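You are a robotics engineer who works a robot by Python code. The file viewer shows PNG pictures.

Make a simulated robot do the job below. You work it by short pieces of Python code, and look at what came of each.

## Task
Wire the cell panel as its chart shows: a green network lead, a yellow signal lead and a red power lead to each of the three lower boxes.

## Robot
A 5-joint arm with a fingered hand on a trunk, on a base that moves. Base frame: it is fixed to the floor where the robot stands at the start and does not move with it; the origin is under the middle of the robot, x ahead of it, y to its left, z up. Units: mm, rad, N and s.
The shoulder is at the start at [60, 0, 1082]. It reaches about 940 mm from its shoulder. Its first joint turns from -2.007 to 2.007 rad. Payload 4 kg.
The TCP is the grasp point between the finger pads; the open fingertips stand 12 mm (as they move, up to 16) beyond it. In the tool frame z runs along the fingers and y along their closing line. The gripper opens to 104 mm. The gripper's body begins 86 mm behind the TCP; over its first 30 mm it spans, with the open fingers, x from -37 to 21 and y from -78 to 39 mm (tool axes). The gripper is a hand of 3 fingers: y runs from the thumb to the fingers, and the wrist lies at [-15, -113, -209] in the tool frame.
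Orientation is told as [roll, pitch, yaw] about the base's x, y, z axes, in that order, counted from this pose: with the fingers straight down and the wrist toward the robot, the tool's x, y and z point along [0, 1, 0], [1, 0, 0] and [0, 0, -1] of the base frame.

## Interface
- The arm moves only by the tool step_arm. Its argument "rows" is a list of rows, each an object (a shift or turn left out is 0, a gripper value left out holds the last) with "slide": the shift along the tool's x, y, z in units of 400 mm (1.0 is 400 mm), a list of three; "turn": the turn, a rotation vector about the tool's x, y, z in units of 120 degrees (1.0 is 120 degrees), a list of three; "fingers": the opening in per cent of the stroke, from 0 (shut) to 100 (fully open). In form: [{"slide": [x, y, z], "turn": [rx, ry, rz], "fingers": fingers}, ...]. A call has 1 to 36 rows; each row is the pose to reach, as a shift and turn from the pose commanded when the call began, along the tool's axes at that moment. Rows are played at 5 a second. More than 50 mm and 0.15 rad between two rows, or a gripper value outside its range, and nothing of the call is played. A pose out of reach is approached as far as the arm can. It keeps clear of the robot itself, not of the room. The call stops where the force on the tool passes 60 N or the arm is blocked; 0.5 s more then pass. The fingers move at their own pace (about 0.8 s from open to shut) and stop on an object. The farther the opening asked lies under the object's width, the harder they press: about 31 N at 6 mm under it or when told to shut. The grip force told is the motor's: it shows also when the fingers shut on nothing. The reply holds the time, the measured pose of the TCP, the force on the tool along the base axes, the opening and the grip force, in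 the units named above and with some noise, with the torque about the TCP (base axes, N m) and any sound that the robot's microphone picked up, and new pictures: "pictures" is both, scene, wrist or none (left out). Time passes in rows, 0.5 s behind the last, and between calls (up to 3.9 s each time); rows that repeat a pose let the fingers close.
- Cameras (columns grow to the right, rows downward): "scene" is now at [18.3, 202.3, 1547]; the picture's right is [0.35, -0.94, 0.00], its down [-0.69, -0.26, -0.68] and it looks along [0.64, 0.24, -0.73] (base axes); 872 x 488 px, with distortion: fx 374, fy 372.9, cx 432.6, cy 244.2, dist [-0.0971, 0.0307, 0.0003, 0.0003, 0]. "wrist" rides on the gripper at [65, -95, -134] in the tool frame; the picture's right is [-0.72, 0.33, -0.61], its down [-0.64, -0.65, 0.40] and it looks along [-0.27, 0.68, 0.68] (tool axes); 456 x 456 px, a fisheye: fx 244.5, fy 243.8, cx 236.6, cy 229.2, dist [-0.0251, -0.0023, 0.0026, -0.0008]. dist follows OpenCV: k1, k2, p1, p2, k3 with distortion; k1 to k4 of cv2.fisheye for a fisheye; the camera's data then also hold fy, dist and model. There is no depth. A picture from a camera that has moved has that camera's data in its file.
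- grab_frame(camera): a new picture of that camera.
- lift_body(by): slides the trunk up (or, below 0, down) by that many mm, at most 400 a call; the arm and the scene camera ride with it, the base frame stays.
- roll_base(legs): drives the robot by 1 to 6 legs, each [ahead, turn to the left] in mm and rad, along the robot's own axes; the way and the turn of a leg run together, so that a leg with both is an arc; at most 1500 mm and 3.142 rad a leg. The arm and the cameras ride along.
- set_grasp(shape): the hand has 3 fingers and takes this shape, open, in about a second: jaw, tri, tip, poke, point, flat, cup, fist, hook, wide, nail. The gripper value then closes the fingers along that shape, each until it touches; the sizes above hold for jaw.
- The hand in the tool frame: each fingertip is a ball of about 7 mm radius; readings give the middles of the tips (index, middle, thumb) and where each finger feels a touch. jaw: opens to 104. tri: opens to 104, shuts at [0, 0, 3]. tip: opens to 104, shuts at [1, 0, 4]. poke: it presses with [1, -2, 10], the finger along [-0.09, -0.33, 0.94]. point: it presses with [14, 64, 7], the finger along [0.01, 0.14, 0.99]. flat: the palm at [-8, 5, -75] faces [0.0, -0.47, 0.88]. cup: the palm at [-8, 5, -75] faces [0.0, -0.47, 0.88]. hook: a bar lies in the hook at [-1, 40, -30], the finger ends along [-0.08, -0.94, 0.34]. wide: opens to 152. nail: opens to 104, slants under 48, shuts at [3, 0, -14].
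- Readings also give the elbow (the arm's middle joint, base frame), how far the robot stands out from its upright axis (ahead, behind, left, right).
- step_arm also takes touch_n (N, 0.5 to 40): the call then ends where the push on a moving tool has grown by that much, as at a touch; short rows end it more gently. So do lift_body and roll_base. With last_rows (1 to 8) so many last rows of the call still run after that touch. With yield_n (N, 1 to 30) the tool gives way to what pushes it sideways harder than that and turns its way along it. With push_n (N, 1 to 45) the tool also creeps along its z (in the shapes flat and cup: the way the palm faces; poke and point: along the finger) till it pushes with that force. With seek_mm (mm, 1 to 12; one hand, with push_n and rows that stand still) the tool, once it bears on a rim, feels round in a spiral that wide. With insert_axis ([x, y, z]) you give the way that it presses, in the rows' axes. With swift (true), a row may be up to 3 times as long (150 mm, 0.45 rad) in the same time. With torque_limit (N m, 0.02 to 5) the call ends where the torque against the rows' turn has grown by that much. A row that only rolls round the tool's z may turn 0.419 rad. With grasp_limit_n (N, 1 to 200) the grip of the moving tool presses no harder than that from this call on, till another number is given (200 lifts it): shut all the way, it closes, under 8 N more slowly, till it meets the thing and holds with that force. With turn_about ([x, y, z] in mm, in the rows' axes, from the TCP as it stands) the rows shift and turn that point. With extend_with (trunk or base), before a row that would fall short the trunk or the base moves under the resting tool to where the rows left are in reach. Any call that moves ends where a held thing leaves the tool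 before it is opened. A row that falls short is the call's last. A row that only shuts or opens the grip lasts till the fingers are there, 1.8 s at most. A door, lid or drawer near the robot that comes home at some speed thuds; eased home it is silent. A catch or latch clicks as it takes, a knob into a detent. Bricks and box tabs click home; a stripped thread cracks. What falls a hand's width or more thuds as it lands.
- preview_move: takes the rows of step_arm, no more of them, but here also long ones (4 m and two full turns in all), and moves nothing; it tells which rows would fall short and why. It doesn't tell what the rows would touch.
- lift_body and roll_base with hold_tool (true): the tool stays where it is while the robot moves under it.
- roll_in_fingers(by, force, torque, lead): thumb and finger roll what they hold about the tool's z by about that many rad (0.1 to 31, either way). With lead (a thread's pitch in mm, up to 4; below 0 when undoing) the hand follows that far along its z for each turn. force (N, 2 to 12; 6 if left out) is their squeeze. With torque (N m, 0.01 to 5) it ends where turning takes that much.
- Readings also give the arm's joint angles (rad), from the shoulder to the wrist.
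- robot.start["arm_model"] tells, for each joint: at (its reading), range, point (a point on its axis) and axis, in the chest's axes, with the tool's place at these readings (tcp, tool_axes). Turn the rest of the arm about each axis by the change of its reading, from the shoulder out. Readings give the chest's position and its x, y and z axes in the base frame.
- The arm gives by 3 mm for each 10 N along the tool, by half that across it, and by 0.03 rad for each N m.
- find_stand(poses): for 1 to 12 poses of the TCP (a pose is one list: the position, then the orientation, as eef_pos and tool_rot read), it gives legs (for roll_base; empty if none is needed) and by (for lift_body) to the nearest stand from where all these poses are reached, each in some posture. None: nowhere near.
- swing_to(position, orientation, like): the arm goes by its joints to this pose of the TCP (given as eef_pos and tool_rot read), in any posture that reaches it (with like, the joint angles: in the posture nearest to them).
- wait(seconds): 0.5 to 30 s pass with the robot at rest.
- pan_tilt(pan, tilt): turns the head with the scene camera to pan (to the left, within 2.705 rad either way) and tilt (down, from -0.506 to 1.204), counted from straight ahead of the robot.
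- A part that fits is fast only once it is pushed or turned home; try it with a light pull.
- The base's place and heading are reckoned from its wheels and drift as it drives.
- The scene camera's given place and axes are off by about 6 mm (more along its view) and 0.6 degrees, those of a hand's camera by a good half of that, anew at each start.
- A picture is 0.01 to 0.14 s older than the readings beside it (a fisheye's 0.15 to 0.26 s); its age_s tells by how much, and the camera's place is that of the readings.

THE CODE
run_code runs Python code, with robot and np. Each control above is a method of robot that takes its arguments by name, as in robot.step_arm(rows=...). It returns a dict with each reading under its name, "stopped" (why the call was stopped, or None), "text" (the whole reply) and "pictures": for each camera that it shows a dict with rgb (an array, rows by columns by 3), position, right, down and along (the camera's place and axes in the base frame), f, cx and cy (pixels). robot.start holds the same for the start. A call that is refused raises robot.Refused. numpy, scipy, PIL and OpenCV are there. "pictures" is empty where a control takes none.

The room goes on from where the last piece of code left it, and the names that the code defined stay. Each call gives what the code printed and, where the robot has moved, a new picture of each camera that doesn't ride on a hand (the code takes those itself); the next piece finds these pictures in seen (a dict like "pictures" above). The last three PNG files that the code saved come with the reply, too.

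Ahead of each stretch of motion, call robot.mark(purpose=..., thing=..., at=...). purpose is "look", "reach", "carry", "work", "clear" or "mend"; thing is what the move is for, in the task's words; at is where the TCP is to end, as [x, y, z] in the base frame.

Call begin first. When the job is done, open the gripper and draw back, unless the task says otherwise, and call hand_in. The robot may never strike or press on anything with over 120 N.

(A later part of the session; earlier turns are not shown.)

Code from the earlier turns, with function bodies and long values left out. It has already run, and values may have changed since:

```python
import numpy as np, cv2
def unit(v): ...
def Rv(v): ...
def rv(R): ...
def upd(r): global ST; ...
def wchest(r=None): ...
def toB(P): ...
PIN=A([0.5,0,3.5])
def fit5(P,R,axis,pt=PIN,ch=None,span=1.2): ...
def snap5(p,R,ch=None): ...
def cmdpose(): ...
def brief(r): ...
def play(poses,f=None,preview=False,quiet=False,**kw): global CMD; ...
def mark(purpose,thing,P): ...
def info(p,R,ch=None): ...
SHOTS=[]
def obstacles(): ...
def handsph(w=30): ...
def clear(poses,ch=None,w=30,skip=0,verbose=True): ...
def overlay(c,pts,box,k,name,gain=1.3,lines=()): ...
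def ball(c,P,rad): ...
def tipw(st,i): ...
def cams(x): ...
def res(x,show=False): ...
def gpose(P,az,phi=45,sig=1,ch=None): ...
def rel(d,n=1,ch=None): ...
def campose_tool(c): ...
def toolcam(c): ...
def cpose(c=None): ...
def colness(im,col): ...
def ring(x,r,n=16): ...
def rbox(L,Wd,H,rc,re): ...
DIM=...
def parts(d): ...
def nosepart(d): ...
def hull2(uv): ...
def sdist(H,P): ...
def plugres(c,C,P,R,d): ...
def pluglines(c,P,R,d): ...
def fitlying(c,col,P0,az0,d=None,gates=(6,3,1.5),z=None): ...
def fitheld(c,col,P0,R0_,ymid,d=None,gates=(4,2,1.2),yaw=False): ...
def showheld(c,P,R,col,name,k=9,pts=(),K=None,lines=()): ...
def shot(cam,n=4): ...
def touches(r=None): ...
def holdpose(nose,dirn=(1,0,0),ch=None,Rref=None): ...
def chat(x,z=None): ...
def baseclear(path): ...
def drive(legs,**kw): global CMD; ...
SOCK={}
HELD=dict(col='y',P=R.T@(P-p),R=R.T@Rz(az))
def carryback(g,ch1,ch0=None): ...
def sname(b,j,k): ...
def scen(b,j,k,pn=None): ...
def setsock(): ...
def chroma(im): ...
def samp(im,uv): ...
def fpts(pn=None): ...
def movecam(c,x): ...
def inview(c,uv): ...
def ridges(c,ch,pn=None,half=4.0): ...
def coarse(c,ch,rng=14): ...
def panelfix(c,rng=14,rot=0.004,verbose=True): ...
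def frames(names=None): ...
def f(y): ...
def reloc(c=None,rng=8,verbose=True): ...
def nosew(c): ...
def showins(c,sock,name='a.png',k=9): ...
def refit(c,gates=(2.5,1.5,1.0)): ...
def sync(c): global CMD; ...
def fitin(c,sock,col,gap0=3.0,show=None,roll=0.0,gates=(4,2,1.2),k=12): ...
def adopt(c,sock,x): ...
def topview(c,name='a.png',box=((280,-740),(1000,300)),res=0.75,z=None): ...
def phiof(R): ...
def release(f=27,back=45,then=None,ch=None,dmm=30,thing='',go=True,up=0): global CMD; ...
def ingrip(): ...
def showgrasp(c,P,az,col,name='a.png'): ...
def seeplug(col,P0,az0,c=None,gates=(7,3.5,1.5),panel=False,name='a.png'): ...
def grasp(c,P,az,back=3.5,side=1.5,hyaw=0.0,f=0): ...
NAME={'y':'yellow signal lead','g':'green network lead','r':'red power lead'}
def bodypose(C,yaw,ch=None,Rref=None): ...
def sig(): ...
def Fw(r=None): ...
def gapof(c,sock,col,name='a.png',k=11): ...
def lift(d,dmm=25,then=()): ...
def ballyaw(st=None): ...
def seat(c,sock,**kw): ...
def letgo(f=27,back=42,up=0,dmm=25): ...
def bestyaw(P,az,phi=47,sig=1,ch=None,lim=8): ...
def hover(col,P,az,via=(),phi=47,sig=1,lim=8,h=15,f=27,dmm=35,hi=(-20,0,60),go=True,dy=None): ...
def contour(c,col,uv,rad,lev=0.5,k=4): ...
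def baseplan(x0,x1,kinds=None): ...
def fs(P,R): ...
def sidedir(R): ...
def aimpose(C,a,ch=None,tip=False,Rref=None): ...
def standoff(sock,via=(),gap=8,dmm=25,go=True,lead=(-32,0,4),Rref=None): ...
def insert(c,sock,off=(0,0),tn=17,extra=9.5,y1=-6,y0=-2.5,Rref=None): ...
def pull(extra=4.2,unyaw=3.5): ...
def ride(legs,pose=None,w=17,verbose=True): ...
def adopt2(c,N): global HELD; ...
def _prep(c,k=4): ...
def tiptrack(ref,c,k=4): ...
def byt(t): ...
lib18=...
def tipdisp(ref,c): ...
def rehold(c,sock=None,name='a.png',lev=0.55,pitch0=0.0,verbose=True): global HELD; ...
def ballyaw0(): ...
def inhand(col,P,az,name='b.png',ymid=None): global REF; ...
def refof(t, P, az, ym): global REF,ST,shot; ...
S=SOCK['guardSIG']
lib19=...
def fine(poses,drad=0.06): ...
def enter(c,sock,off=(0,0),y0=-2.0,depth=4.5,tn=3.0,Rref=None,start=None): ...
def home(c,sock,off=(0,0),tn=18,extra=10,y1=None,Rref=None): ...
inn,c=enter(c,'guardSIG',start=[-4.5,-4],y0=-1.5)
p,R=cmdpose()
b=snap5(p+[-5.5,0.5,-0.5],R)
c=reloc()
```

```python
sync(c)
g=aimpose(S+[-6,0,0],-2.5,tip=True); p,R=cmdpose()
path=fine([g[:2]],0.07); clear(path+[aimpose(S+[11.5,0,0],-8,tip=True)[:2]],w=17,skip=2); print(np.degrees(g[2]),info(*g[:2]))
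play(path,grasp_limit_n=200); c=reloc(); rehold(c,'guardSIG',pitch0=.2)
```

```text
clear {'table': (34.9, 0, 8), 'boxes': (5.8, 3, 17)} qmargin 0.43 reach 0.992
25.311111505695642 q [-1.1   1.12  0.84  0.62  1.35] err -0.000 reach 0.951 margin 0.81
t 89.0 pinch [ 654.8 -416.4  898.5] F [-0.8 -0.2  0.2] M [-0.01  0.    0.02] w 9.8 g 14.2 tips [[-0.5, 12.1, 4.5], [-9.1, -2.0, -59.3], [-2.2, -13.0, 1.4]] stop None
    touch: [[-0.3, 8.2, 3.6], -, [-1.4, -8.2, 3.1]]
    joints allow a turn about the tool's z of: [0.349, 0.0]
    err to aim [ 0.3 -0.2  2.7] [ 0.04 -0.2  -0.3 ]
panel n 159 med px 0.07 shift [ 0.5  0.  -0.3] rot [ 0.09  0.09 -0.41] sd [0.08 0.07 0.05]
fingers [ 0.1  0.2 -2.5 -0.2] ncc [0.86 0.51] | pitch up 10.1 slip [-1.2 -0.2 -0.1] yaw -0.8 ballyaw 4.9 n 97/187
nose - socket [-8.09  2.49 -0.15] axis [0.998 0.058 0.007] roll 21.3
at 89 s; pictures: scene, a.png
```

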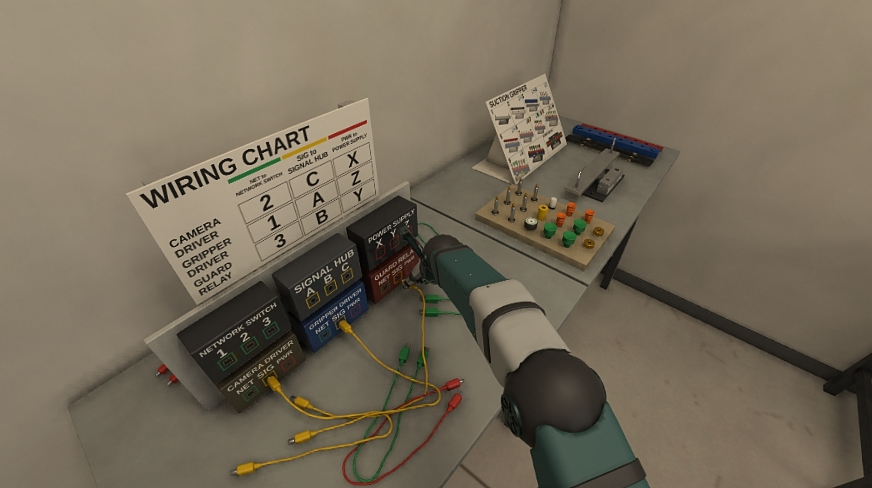

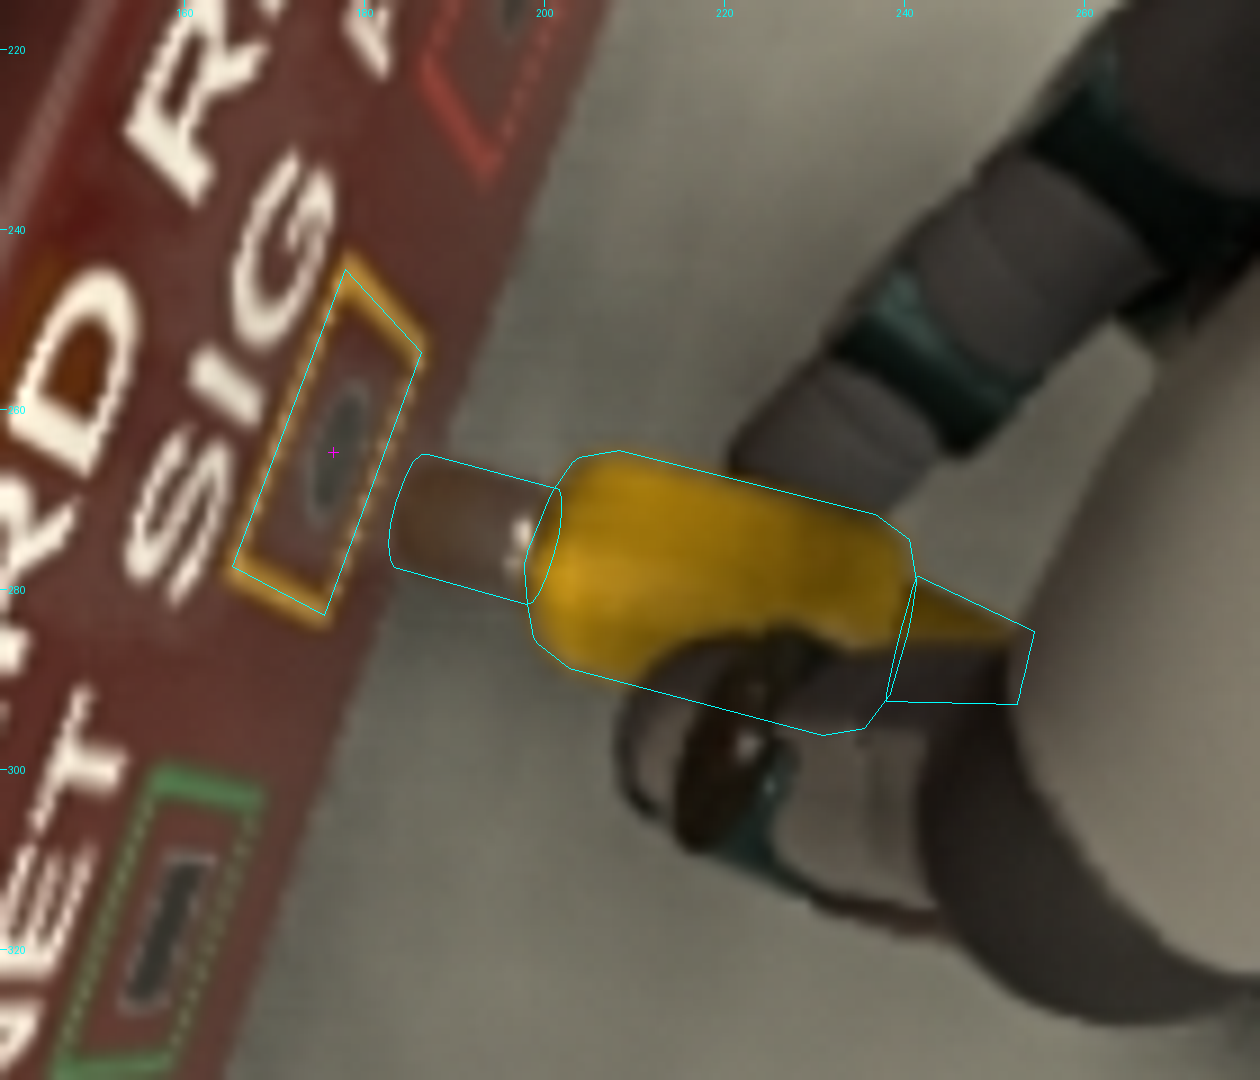

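```python
def closein(c,sock,gap=3.0,y0=-2.5,side=-0.4,dz=0.0,pitch0=0.0,Rref=None):
    sync(c); sd=sidedir(c['tool'][1]); S=SOCK[sock]; n0=nosew(c)[0][0]-S[0]
    poses=fine([aimpose(S+[x,0,dz]+sd*side,y0,tip=True,Rref=Rref)[:2] for x in (min(-gap,(n0-gap)/2),-gap)],0.07)
    play(poses); c=reloc(); rehold(c,sock,pitch0=pitch0); return c
mark('work',NAME['y'],S-[20,0,0])
c=closein(c,'guardSIG',dz=-0.2,pitch0=.18)
```

```text
t 89.9 pinch [ 659.5 -416.1  898. ] F [-1.   0.7 -0.6] M [ 0.01  0.01 -0.01] w 9.8 g 14.5 tips [[1.0, 12.6, 4.2], [-9.1, -2.0, -59.3], [-3.8, -12.2, 2.2]] stop None
    touch: [[-0.7, 8.0, 4.6], -, [-3.4, -7.4, 3.6]]
    joints allow a turn about the tool's z of: [0.175, 0.0]
    err to aim [0.7 0.7 1.7] [-0.23 -0.3   0.15]
panel n 134 med px 0.08 shift [-0.9 -0.1 -0.6] rot [0.05 0.38 0.57] sd [0.08 0.07 0.05]
fingers [-0.  -0.  -4.6 -1.1] ncc [0.87 0.38] | pitch up 7.7 slip [-1.3 -0.3 -0. ] yaw -0.6 ballyaw 8.4 n 99/190
nose - socket [-3.46  2.71 -0.07] axis [ 0.998  0.059 -0.032] roll 22.9
at 90 s; pictures: scene, a.png
```

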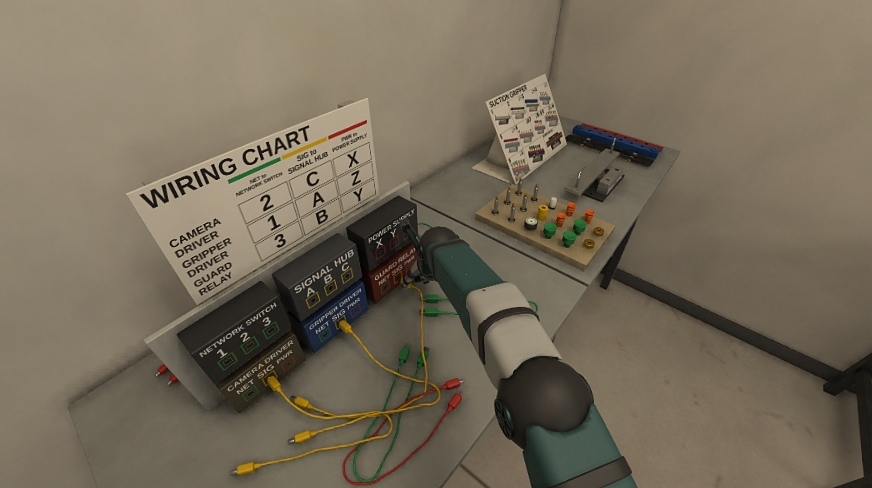

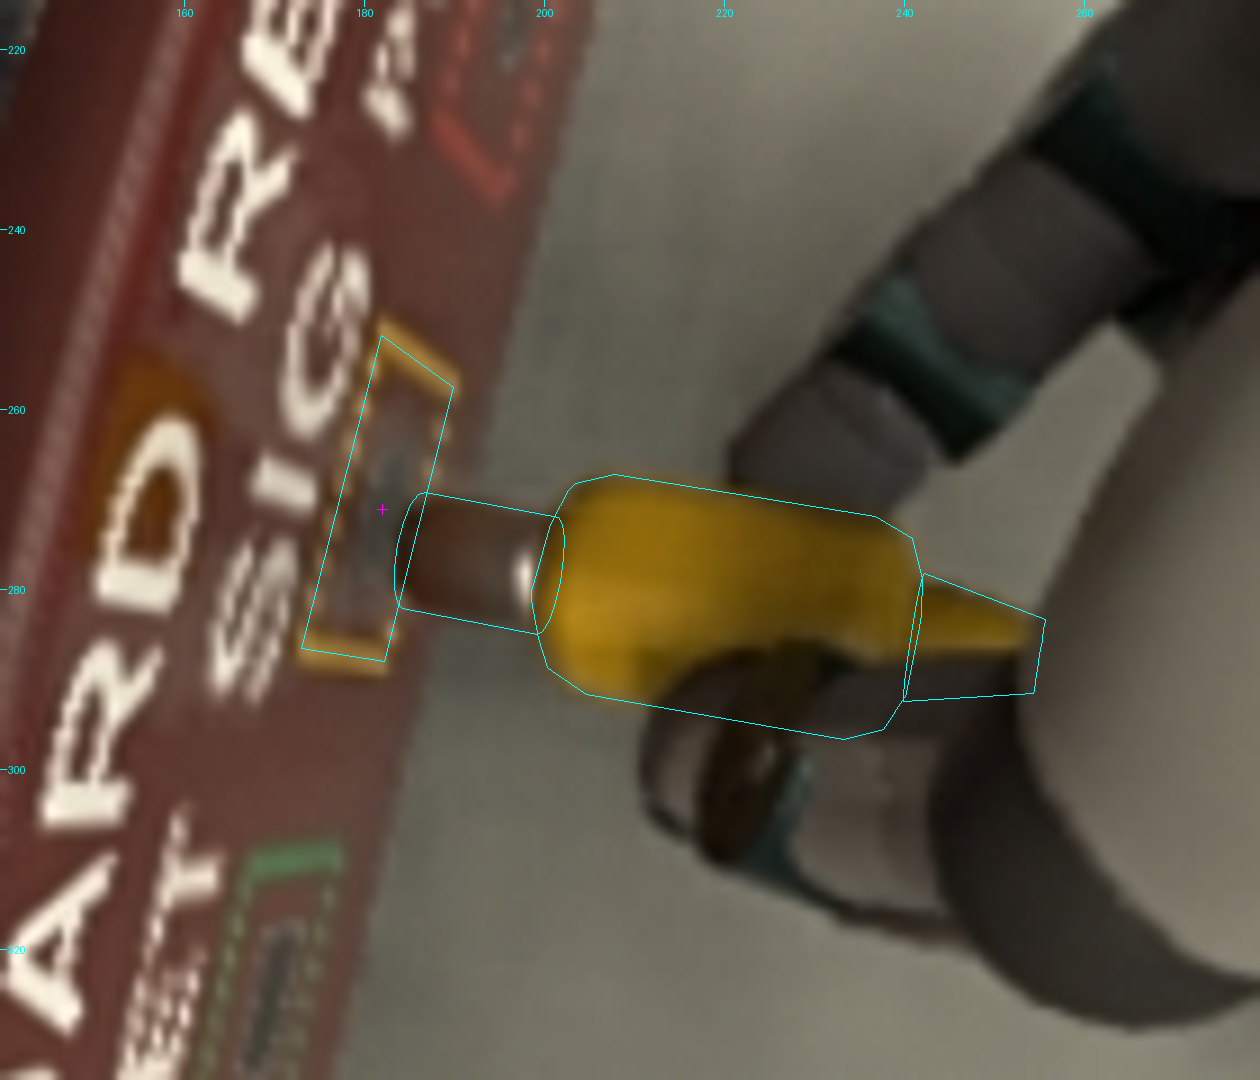

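```python
c0=c
r=upd(robot.wait(seconds=1.0)); brief(r)
c=reloc(); rehold(c,'guardSIG',pitch0=.14); print(tiptrack(c0,c))
```

```text
t 91.2 pinch [ 657.4 -415.9  897.5] F [-0.8  0.3  0.2] M [ 0.01 -0.03 -0.01] w 9.5 g 14.0 tips [[1.0, 11.3, 4.3], [-9.1, -2.0, -59.3], [-3.8, -12.2, 2.2]] stop None
    mean force: [0.13, 0.1, -0.19]
    touch: [[-0.1, 6.4, 3.6], -, [-2.7, -8.3, 3.4]]
panel n 133 med px 0.08 shift [ 1.  -0.   0.3] rot [ 0.03  0.37 -0.01] sd [0.07 0.07 0.05]
fingers [-0.  -0.  -4.6  0.6] ncc [0.87 0.41] | pitch up 5.7 slip [-0.9  0.3 -0.4] yaw -0.9 ballyaw 8.5 n 97/184
nose - socket [-3.48  2.96 -1.38] axis [ 0.996  0.068 -0.064] roll 22.8
[[0.    0.    0.997]
 [0.25  0.    0.956]]
at 91 s; pictures: scene, a.png
```

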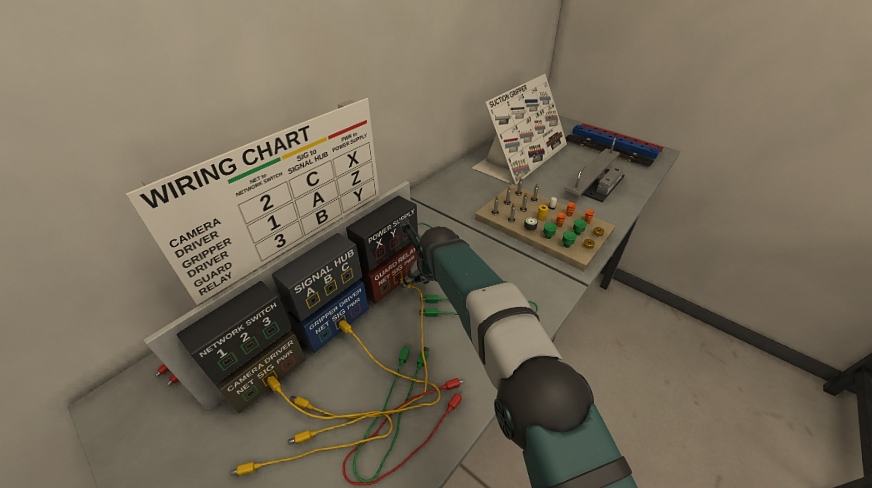

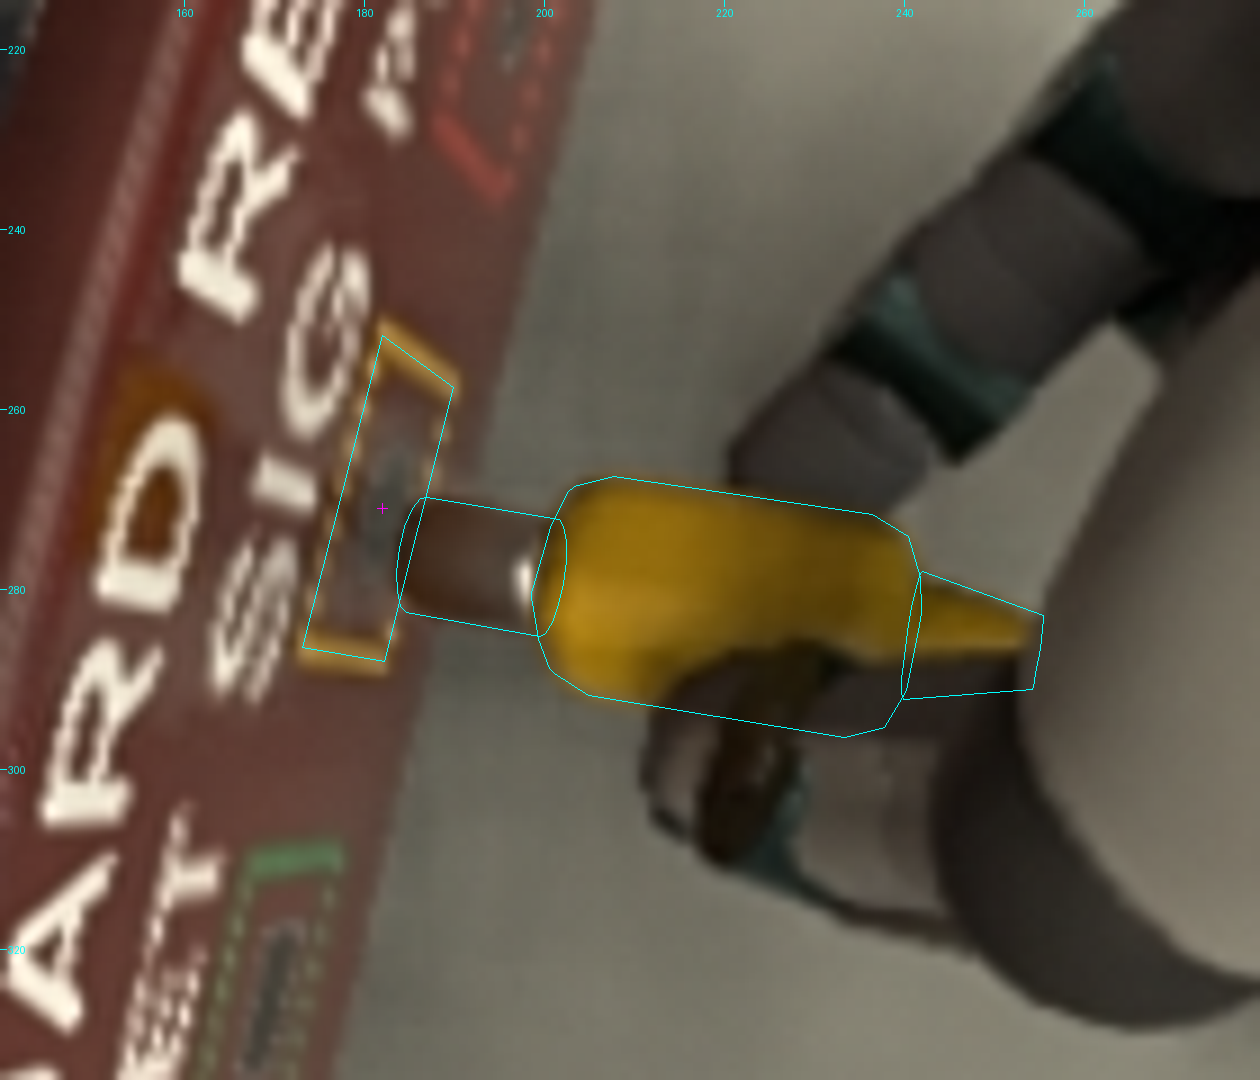

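```python
lib18=lib18.replace("D.append(np.r_[np.linalg.solve(J,s[:2]),0])\n    return A(D),tr","""D.append(np.r_[np.linalg.solve(J,s[:2]),0])
    if tr[1,2]<0.7:   # poor thumb match: keep the pinch's width
        dy=D[0][1]+0.02*(D[0][0]-D[1][0])**2+0.1*(c['st']['grasp_force']-14); D[1]=A([(tr[1,0]-J[0,1]*dy)/J[0,0],dy,0])
    return A(D),tr""").replace("(d['W']+5.7)","(d['W']+1.7)")
exec(lib18); open('lib18.py','w').write(lib18)
for t in (83.5,87.8,89.0,89.9):
    s=[s for s in SHOTS if s['model']=='fisheye' and abs(s['st']['clock']-t)<.06][-1]; rehold(s,verbose=False,pitch0=.15)
c=reloc(); rehold(c,'guardSIG',pitch0=.15)
sync(c); sd=sidedir(c['tool'][1])
poses=fine([aimpose(S+[x,0,0]+sd*-0.3,1.0,tip=True)[:2] for x in (-3.5,-3,-1.5,0,1.5,3,4.5)])
clear(poses,w=17,skip=2); r=play(poses,touch_n=3.5)
c=reloc(); rehold(c,'guardSIG','b.png',pitch0=.15)
```

```text
fingers [-0.2  0.1 -2.1  0.2] ncc [0.9 0.6] | pitch up 5.3 slip [-0.5  0.2 -0.4] yaw -0.8 ballyaw 4.4 n 98/316
fingers [ 0.3  0.5  0.8 -0.2] ncc [0.88 0.68] | pitch up 9.2 slip [-1.1  0.1 -0.4] yaw -1.1 ballyaw -1.1 n 92/318
fingers [ 0.1  0.2 -2.3  0.3] ncc [0.86 0.51] | pitch up 10.2 slip [-1.3 -0.  -0.2] yaw -0.8 ballyaw 5.4 n 97/187
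fingers [-0.  -0.  -3.8  0.5] ncc [0.87 0.38] | pitch up 5.7 slip [-1.2  0.2 -0.5] yaw -0.9 ballyaw 8.5 n 99/190
panel n 133 med px 0.08 shift [ 1.1 -0.1  0.1] rot [0.03 0.36 0.  ] sd [0.07 0.07 0.05]
fingers [-0.  -0.  -4.7  0.4] ncc [0.87 0.41] | pitch up 10.3 slip [-1.1  0.2 -0.4] yaw -0.9 ballyaw 10.5 n 99/182
nose - socket [-3.49  3.19  1.35] axis [0.997 0.077 0.025] roll 21.1
clear {'table': (34.7, 7, 8), 'boxes': (9.0, 7, 17)} qmargin 0.34 reach 0.997
t 93.3 pinch [ 663.6 -418.7  894.9] F [-3.7 -0.1 -0.2] M [ 0.    0.03 -0.01] w 10.8 g 29.0 tips [[1.0, 11.3, 4.3], [-9.1, -2.0, -59.3], [-3.8, -12.2, 2.2]] stop None
    touch: [[-0.4, 6.9, 3.4], -, [-3.8, -8.0, 1.8]]
    joints allow a turn about the tool's z of: [0.0, 0.0]
    err to aim [-3.5  0.4 -1.3] [-0.05 -0.26  0.06]
panel n 116 med px 0.08 shift [ 2.9 -0.6 -0.9] rot [-0.02  0.39 -0.1 ] sd [0.07 0.07 0.06]
fingers [ 0.3  0.  -5.   2.2] ncc [0.89 0.3 ] | pitch up 9.4 slip [-1.2  0.5 -0.5] yaw -0.8 ballyaw 11.7 n 95/170
nose - socket [ 2.91  0.09 -2.15] axis [0.999 0.044 0.005] roll 23.0
at 93 s; pictures: scene, a.png, b.png
```

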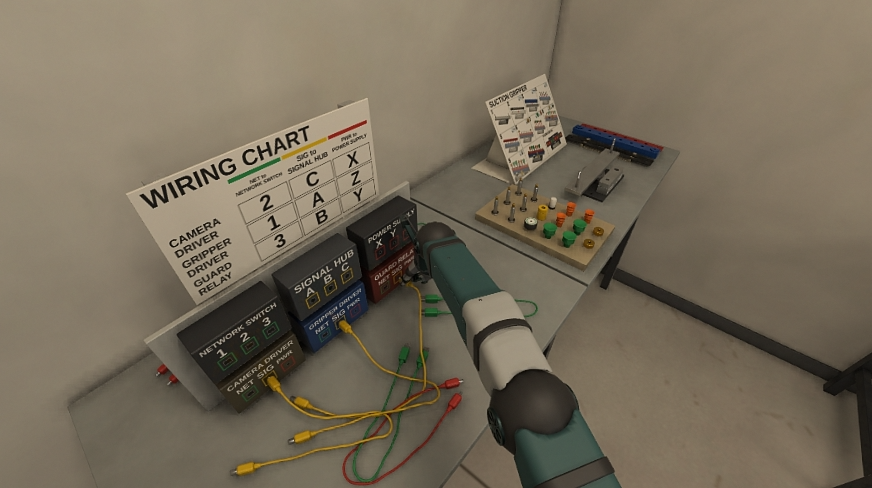

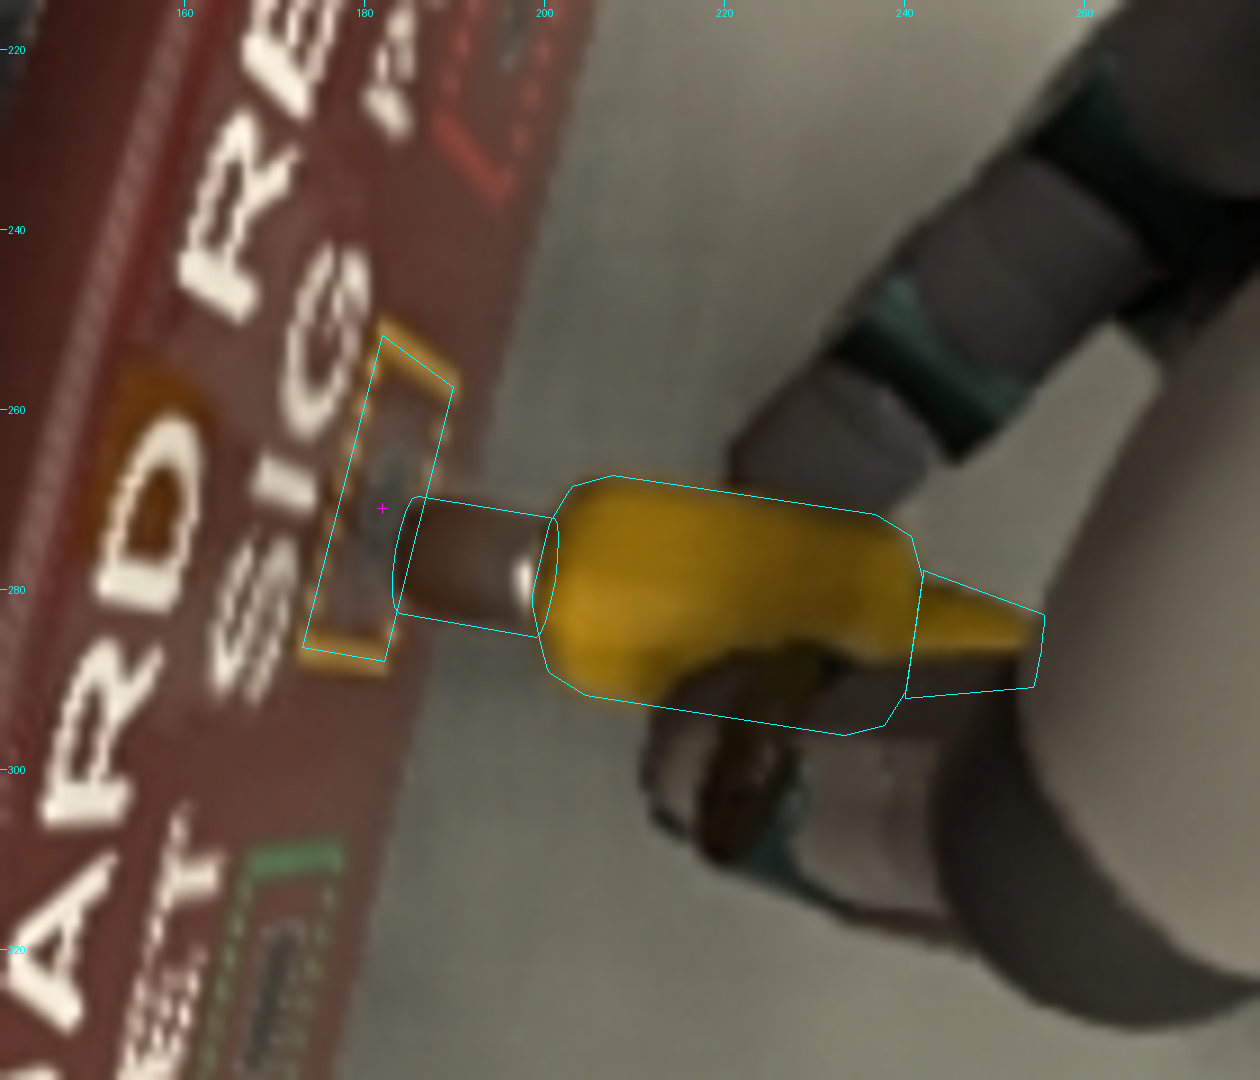

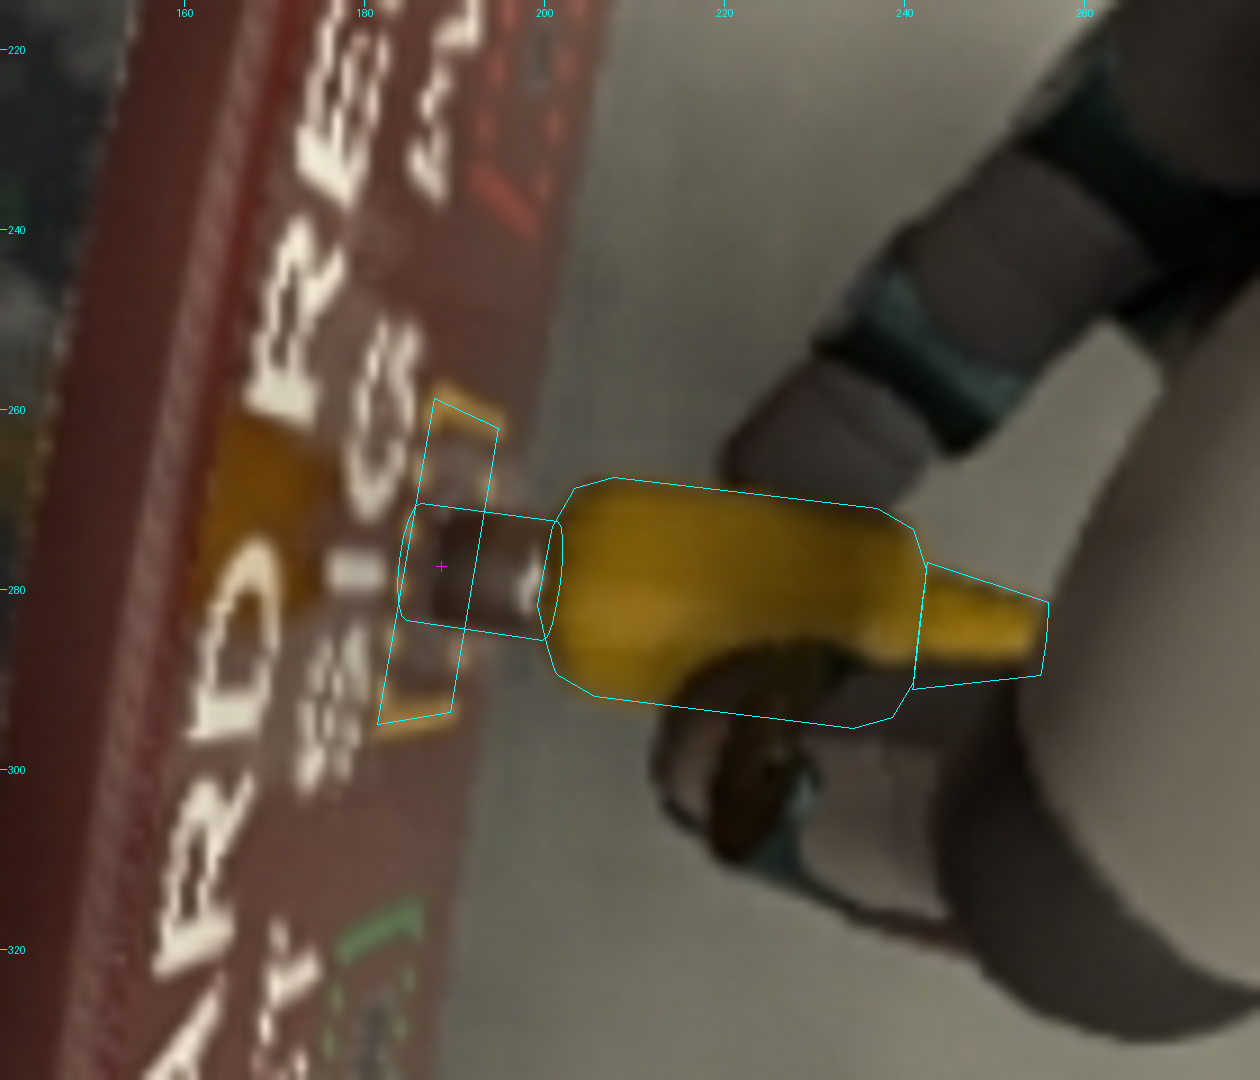

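```python
lib20=r'''
def pivot(H,a):
    """held pose after the plug has pitched nose-up by a (rad) about the closing line"""
    m=H['P']+H['R']@(H['R'].T@(PIN+[-1.5,0,0]-H['P'])); Rp=Rv(-H['R'][:,1]*a)
    return dict(H,P=m+Rp@(H['P']-m),R=Rp@H['R'])
def inhole(c,sock):
    """the nose is in the hole: pitch the estimate so that it lies on the socket's axis"""
    global HELD
    n,Rp=nosew(c); e=(n-SOCK[sock])*[0,1,1]; a=-(e@Rp[:,2])/30; HELD=pivot(HELD,a); print('nose held by the hole: pitch %+.1f'%np.degrees(a))
'''
exec(lib20); open('lib20.py','w').write(lib20)
inhole(c,'guardSIG'); showins(c,'guardSIG'); sync(c); H1=dict(HELD); poses=[]
for k,a in enumerate((0,3,6,9,12)):
    HELD=pivot(H1,-np.radians(a)); g=aimpose(S+[3.0+0.15*k,0,0.3],0.0,tip=True); poses.append(g[:2]); print(np.degrees(g[2]).round(1),info(*g[:2]),(g[0]+g[1]@PIN).round(1))
poses=fine(poses); clear(poses,w=17,skip=2)
r=play(poses,touch_n=6)
c=reloc(); rehold(c,'guardSIG','b.png',pitch0=.03)
```

```text
nose held by the hole: pitch +3.8
nose - socket [ 3.05 -0.67 -0.33] axis [0.998 0.018 0.066] roll 23.1
26.1 q [-1.11  1.41  0.21  1.16  1.55] err 0.000 reach 1.018 margin 0.18 [ 665.9 -418.2  897.2]
25.1 q [-1.11  1.42  0.21  1.1   1.58] err -0.000 reach 1.001 margin 0.18 [ 666.  -418.1  897.3]
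24.1 q [-1.11  1.25  0.56  0.88  1.6 ] err -0.000 reach 0.985 margin 0.52 [ 666.1 -418.1  897.4]
23.1 q [-1.11  1.18  0.71  0.75  1.63] err 0.000 reach 0.969 margin 0.68 [ 666.2 -418.1  897.5]
22.2 q [-1.11  1.14  0.82  0.63  1.65] err -0.000 reach 0.954 margin 0.79 [ 666.3 -418.1  897.6]
clear {'table': (32.5, 5, 8), 'boxes': (-1.1, 1, 17), 'plate': (54.9, 1, 17)} qmargin 0.18 reach 1.018
t 94.4 pinch [ 665.9 -418.3  893.8] F [-1.2 -2.  -1.2] M [-0.03  0.02 -0.08] w 8.5 g 30.9 tips [[1.0, 11.3, 4.3], [-9.1, -2.0, -59.3], [-5.4, -12.0, 2.2]] stop None
    touch: [[-0.2, 8.2, 3.9], -, [-3.6, -8.3, 2.1]]
    out of reach, approached as far as the arm can: row 2 (row 2: the arm is stretched; short by 2.0 mm and 0.052 rad)
    joints allow a turn about the tool's z of: [0.0, 0.0]
    err to aim [-0.  -0.5 -3.4] [1.89 8.22 4.95]
panel n 117 med px 0.09 shift [ 1.8 -0.3  2.4] rot [-0.24  0.3   0.17] sd [0.07 0.07 0.06]
fingers [ 0.3  0.  -5.9  2.5] ncc [0.9  0.33] | pitch up 8.4 slip [-1.3  0.4 -0.5] yaw -1.0 ballyaw 13.8 n 97/140
nose - socket [ 2.89  0.59 -2.2 ] axis [ 0.997  0.077 -0.018] roll 22.3
at 94 s; pictures: scene, a.png, b.png
```

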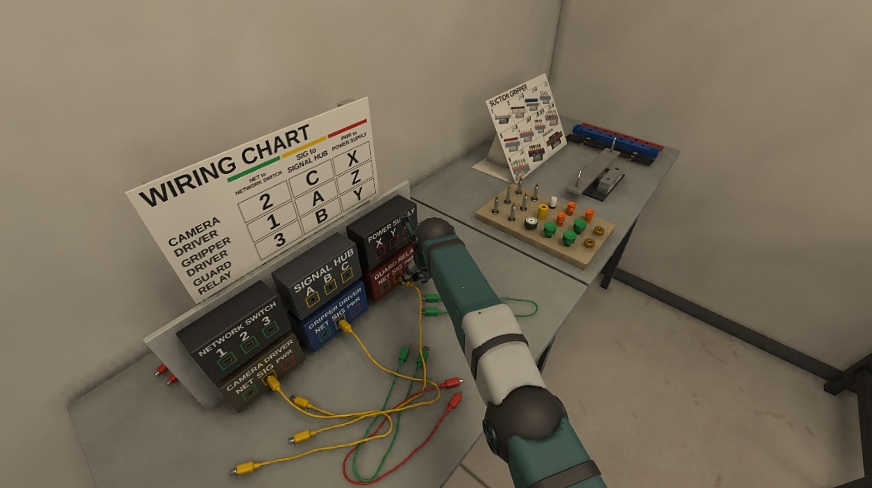

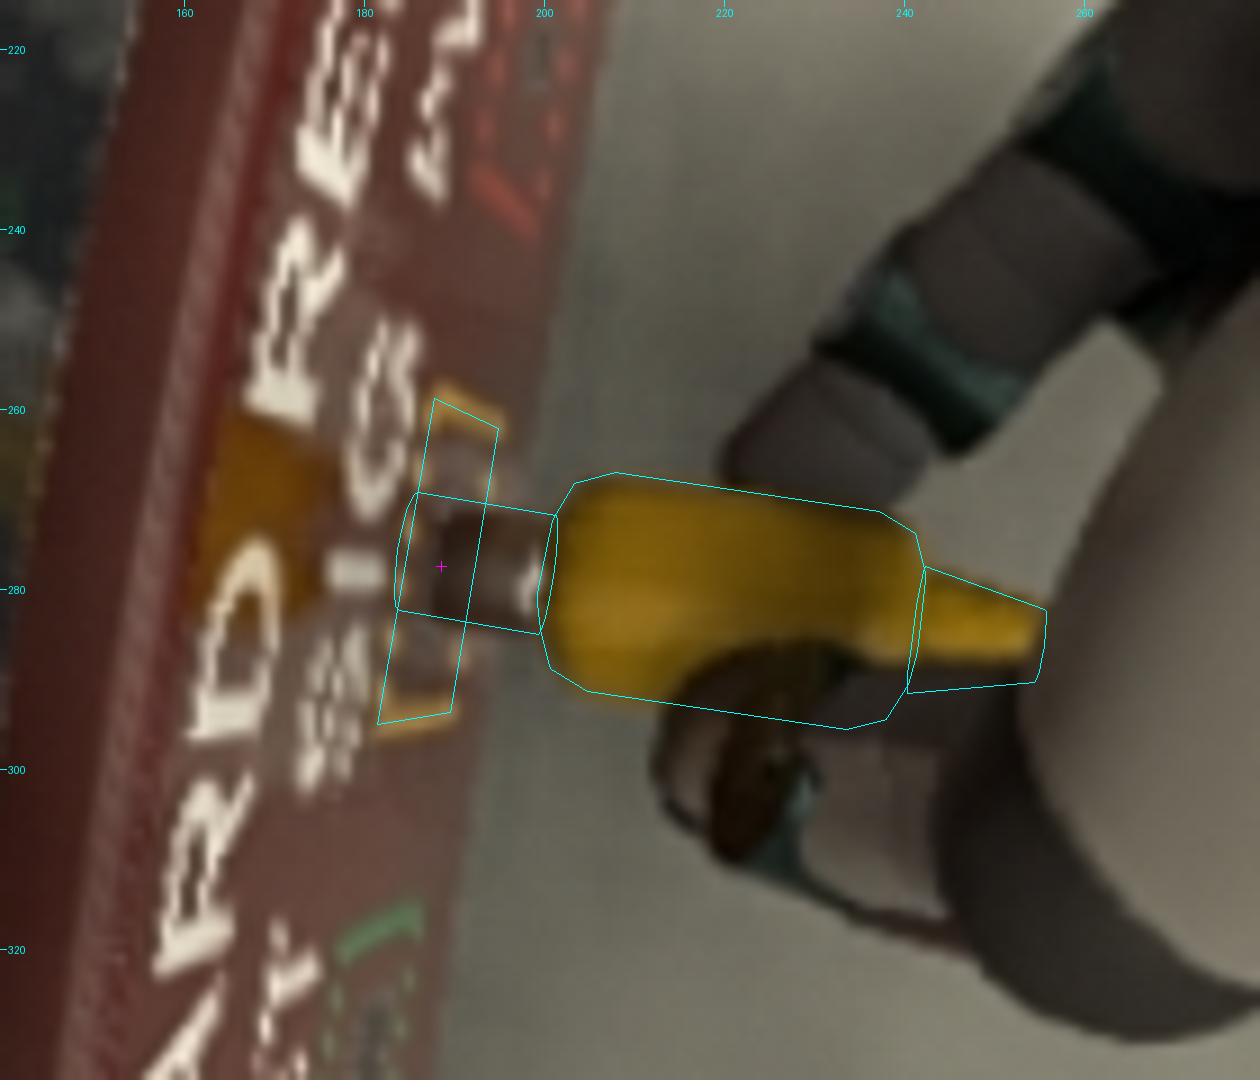

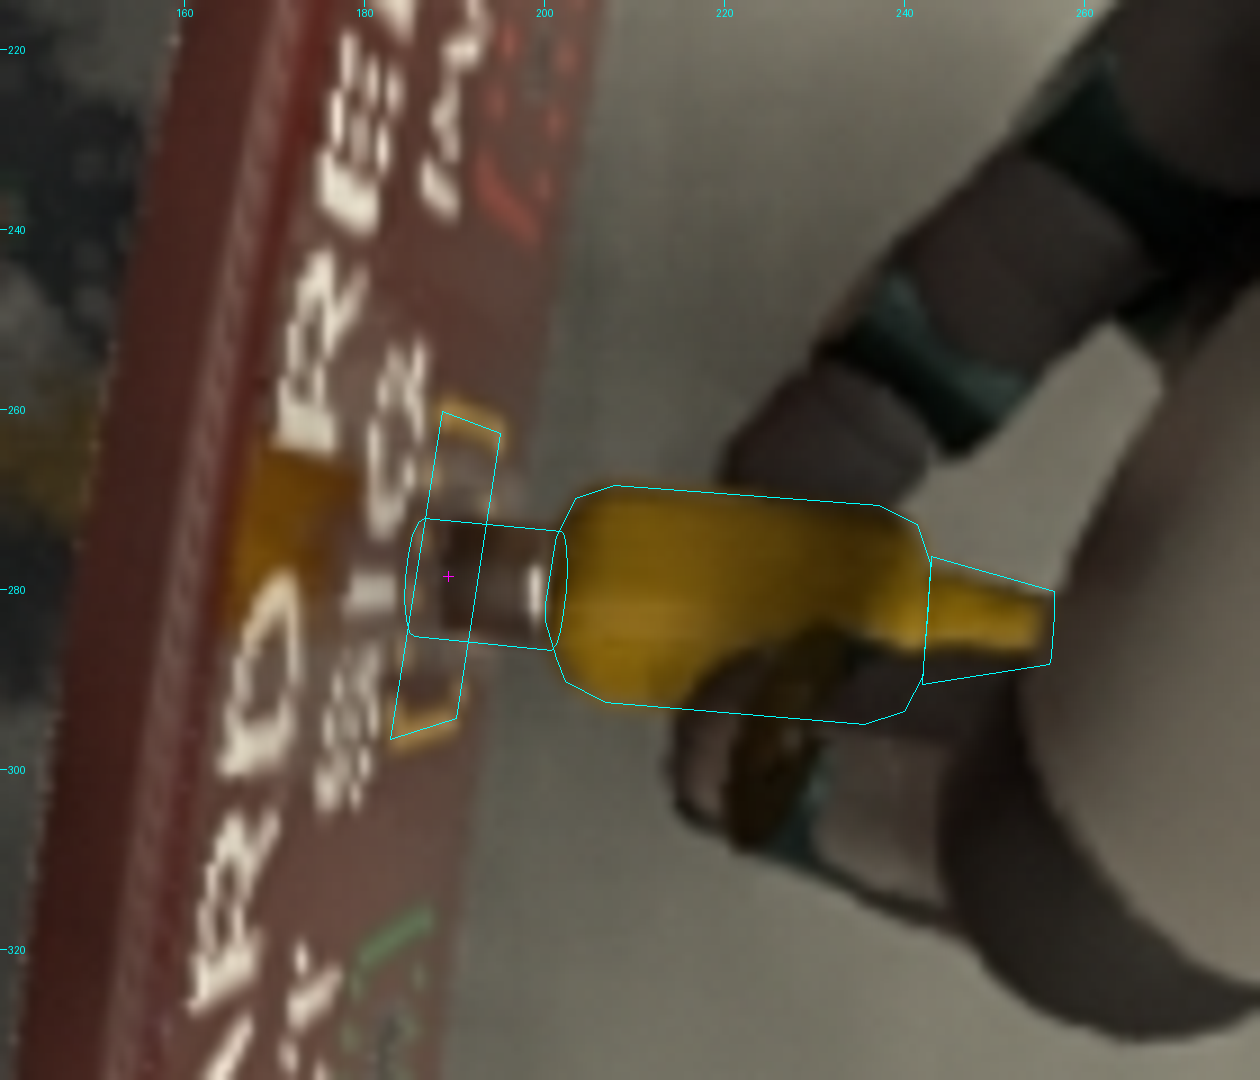

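```python
def blend(a,b,n,pt=PIN):
    out=[]; w_=rv(a[1].T@b[1]); Pa=a[0]+a[1]@pt; Pb=b[0]+b[1]@pt
    for t in np.linspace(0,1,n+1)[1:]:
        R=a[1]@Rv(w_*t); P=Pa+(Pb-Pa)*t; out.append(fit5(P,R,[1,0,0],pt=pt)[:2])
    return out
c=reloc(); rehold(c,verbose=False,pitch0=.15); inhole(c,'guardSIG'); n,Rp=nosew(c); print(n-S,Rp[:,0]); sync(c); H1=dict(HELD)
HELD=pivot(H1,-np.radians(16)); g=aimpose(S+[3.3,0.3,0.4],-1.0,tip=True)
poses=blend(cmdpose(),g[:2],5)
for p_ in poses: print(info(*p_),(p_[0]+p_[1]@PIN).round(1))
b,qm,rm=clear(poses,w=17,skip=2); t=play(poses,preview=True)
if 'every row' in t:
    r=play(poses,touch_n=7)
    c=reloc(); rehold(c,'guardSIG','b.png',pitch0=0)
```

```text
panel n 117 med px 0.09 shift [0.9 0.7 0.1] rot [-0.24  0.3  -0.  ] sd [0.07 0.07 0.06]
fingers [ 0.3  0.  -5.9  2.5] ncc [0.9  0.32] | pitch up 8.4 slip [-1.3  0.4 -0.5] yaw -1.0 ballyaw 13.8 n 97/148
nose held by the hole: pitch +4.3
[ 3.125 -0.206 -0.183] [0.997 0.049 0.052]
q [-1.11  1.27  0.52  0.91  1.59] err -0.000 reach 0.988 margin 0.49 [ 666.4 -419.2  896.2]
q [-1.11  1.2   0.66  0.8   1.62] err -0.000 reach 0.976 margin 0.62 [ 666.4 -418.8  896.7]
q [-1.11  1.16  0.76  0.71  1.66] err -0.000 reach 0.963 margin 0.72 [ 666.4 -418.4  897.2]
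q [-1.11  1.13  0.84  0.63  1.7 ] err 0.000 reach 0.952 margin 0.80 [ 666.4 -417.9  897.7]
q [-1.11  1.1   0.91  0.56  1.75] err 0.000 reach 0.941 margin 0.84 [ 666.4 -417.5  898.3]
clear {'table': (30.8, 4, 8), 'boxes': (12.2, 0, 17)} qmargin 0.49 reach 0.988
5 rows; every row is in reach
t 95.9 pinch [ 666.8 -416.   898.3] F [ 0.6 -0.1 -3.5] M [ 0.02  0.13 -0.01] w 8.2 g 30.8 tips [[1.0, 11.3, 4.3], [-9.1, -2.0, -59.3], [-4.0, -12.3, 1.4]] stop None
    touch: [[-0.1, 7.5, 4.2], -, [-2.9, -7.2, 2.3]]
    joints allow a turn about the tool's z of: [0.0, -0.349]
    err to aim [ 0.4  1.5 -0. ] [ 0.05 -0.05 -0.02]
panel n 161 med px 0.10 shift [4.  0.8 0.3] rot [-0.12  1.5   1.06] sd [0.08 0.08 0.05]
fingers [ 0.4  0.2 -4.8  2.5] ncc [0.89 0.49] | pitch up -1.3 slip [-0.9  0.6 -0.5] yaw -0.7 ballyaw 11.6 n 99/338
nose - socket [ 3.88  0.03 -1.13] axis [ 0.999 -0.041 -0.017] roll 23.8
at 96 s; pictures: scene, b.png
```

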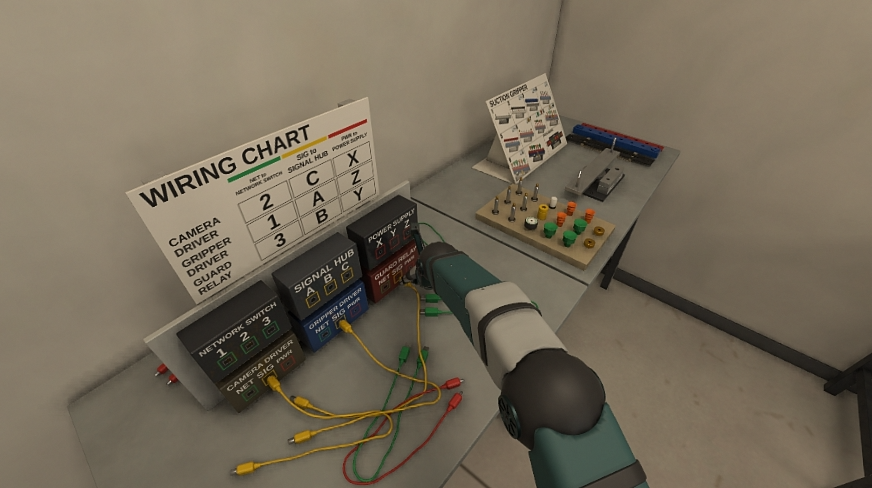

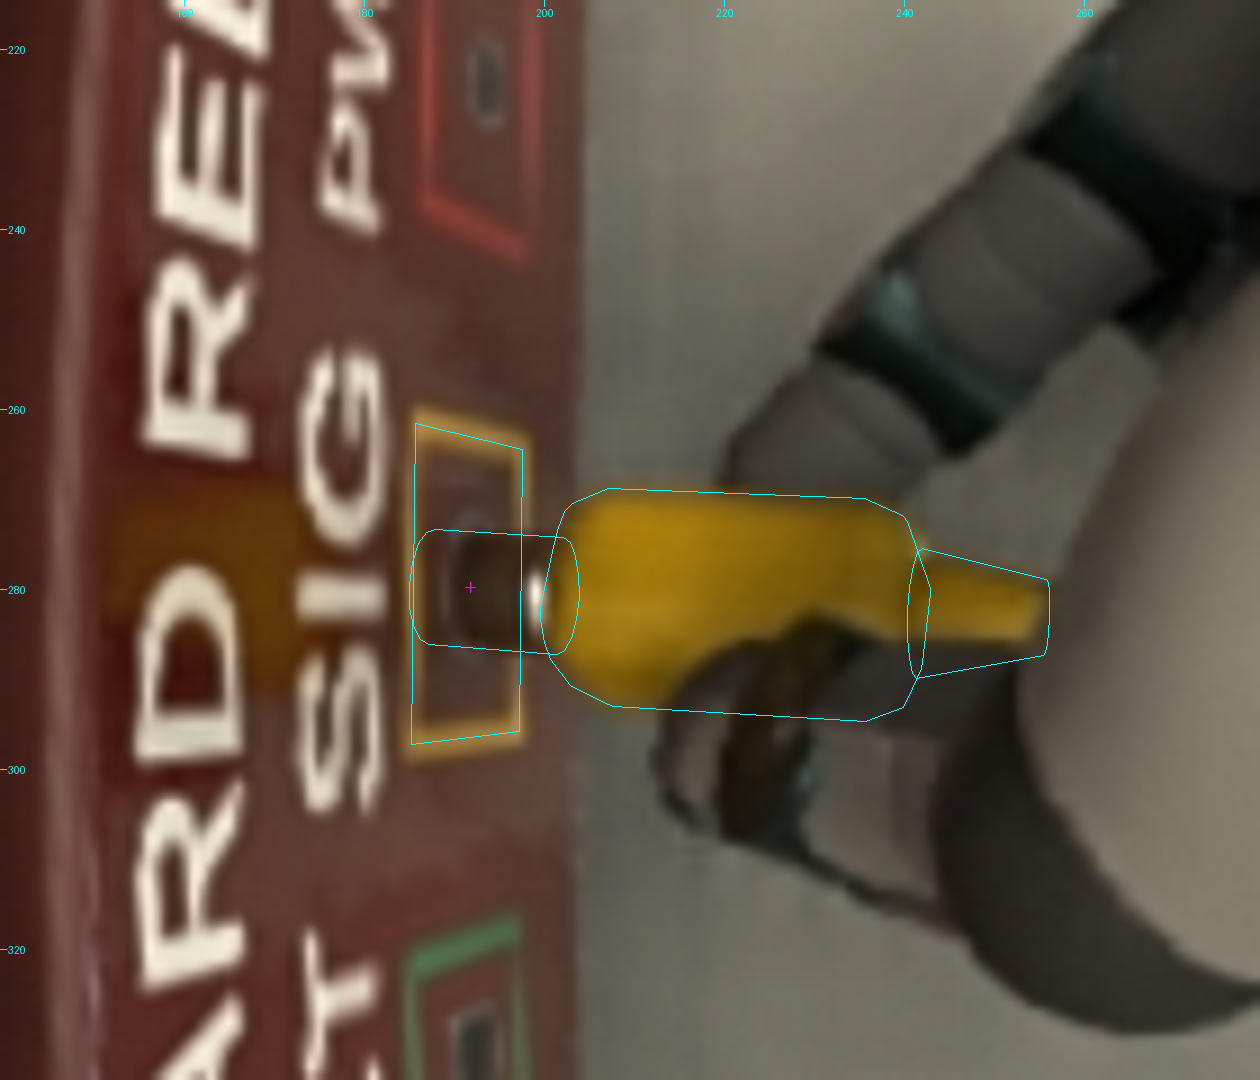

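```python
c=reloc(); rehold(c,verbose=False); inhole(c,'guardSIG'); n,Rp=nosew(c); print(n-S,Rp[:,0])
HELD=pivot(HELD,np.radians(1.0))
ok,c=home(c,'guardSIG',y1=-2.5,off=(0,-0.3))
```

```text
panel n 161 med px 0.10 shift [4.4 0.4 1. ] rot [-0.14  1.5  -0.  ] sd [0.08 0.08 0.05]
fingers [ 0.4  0.2 -4.8  2.5] ncc [0.89 0.49] | pitch up -1.1 slip [-0.9  0.6 -0.5] yaw -0.7 ballyaw 11.6 n 98/336
nose held by the hole: pitch +1.8
[ 3.933 -0.378 -0.173] [ 0.998 -0.055  0.015]
y0 -1.9 y1 -2.5
clear {'table': (31.0, 0, 8), 'boxes': (15.2, 3, 3)} qmargin 0.67 reach 0.970
t 98.6 pinch [ 672.1 -418.2  898.2] F [-4.7 -1.1 -2.9] M [-0.04  0.09 -0.09] w 7.7 g 31.1 tips [[0.9, 11.8, 4.1], [-9.1, -2.0, -59.3], [-7.3, -9.8, 1.1]] stop stopped in row 11: the force on the tool changed by as much as was asked; the commanded pose now lies on the row's line, as far along as the tool got
    touch: [[0.2, 8.6, 4.2], -, [-4.6, -6.1, 0.7]]
    joints allow a turn about the tool's z of: [0.0, -0.349]
    stopped in row 11: the force on the tool changed by as much as was asked; the commanded pose now lies on the row's line, as far along as the tool got
    err to aim [-10.6  -1.6   0.3] [-0.52 -0.6  -0.24]
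panel n 131 med px 0.12 shift [ 1.1  0.7 -1. ] rot [-0.02  0.4  -1.18] sd [0.08 0.08 0.06]
guardSIG gap 4.18 yaw 3.4 n 93
at 99 s; pictures: scene, b.png
```

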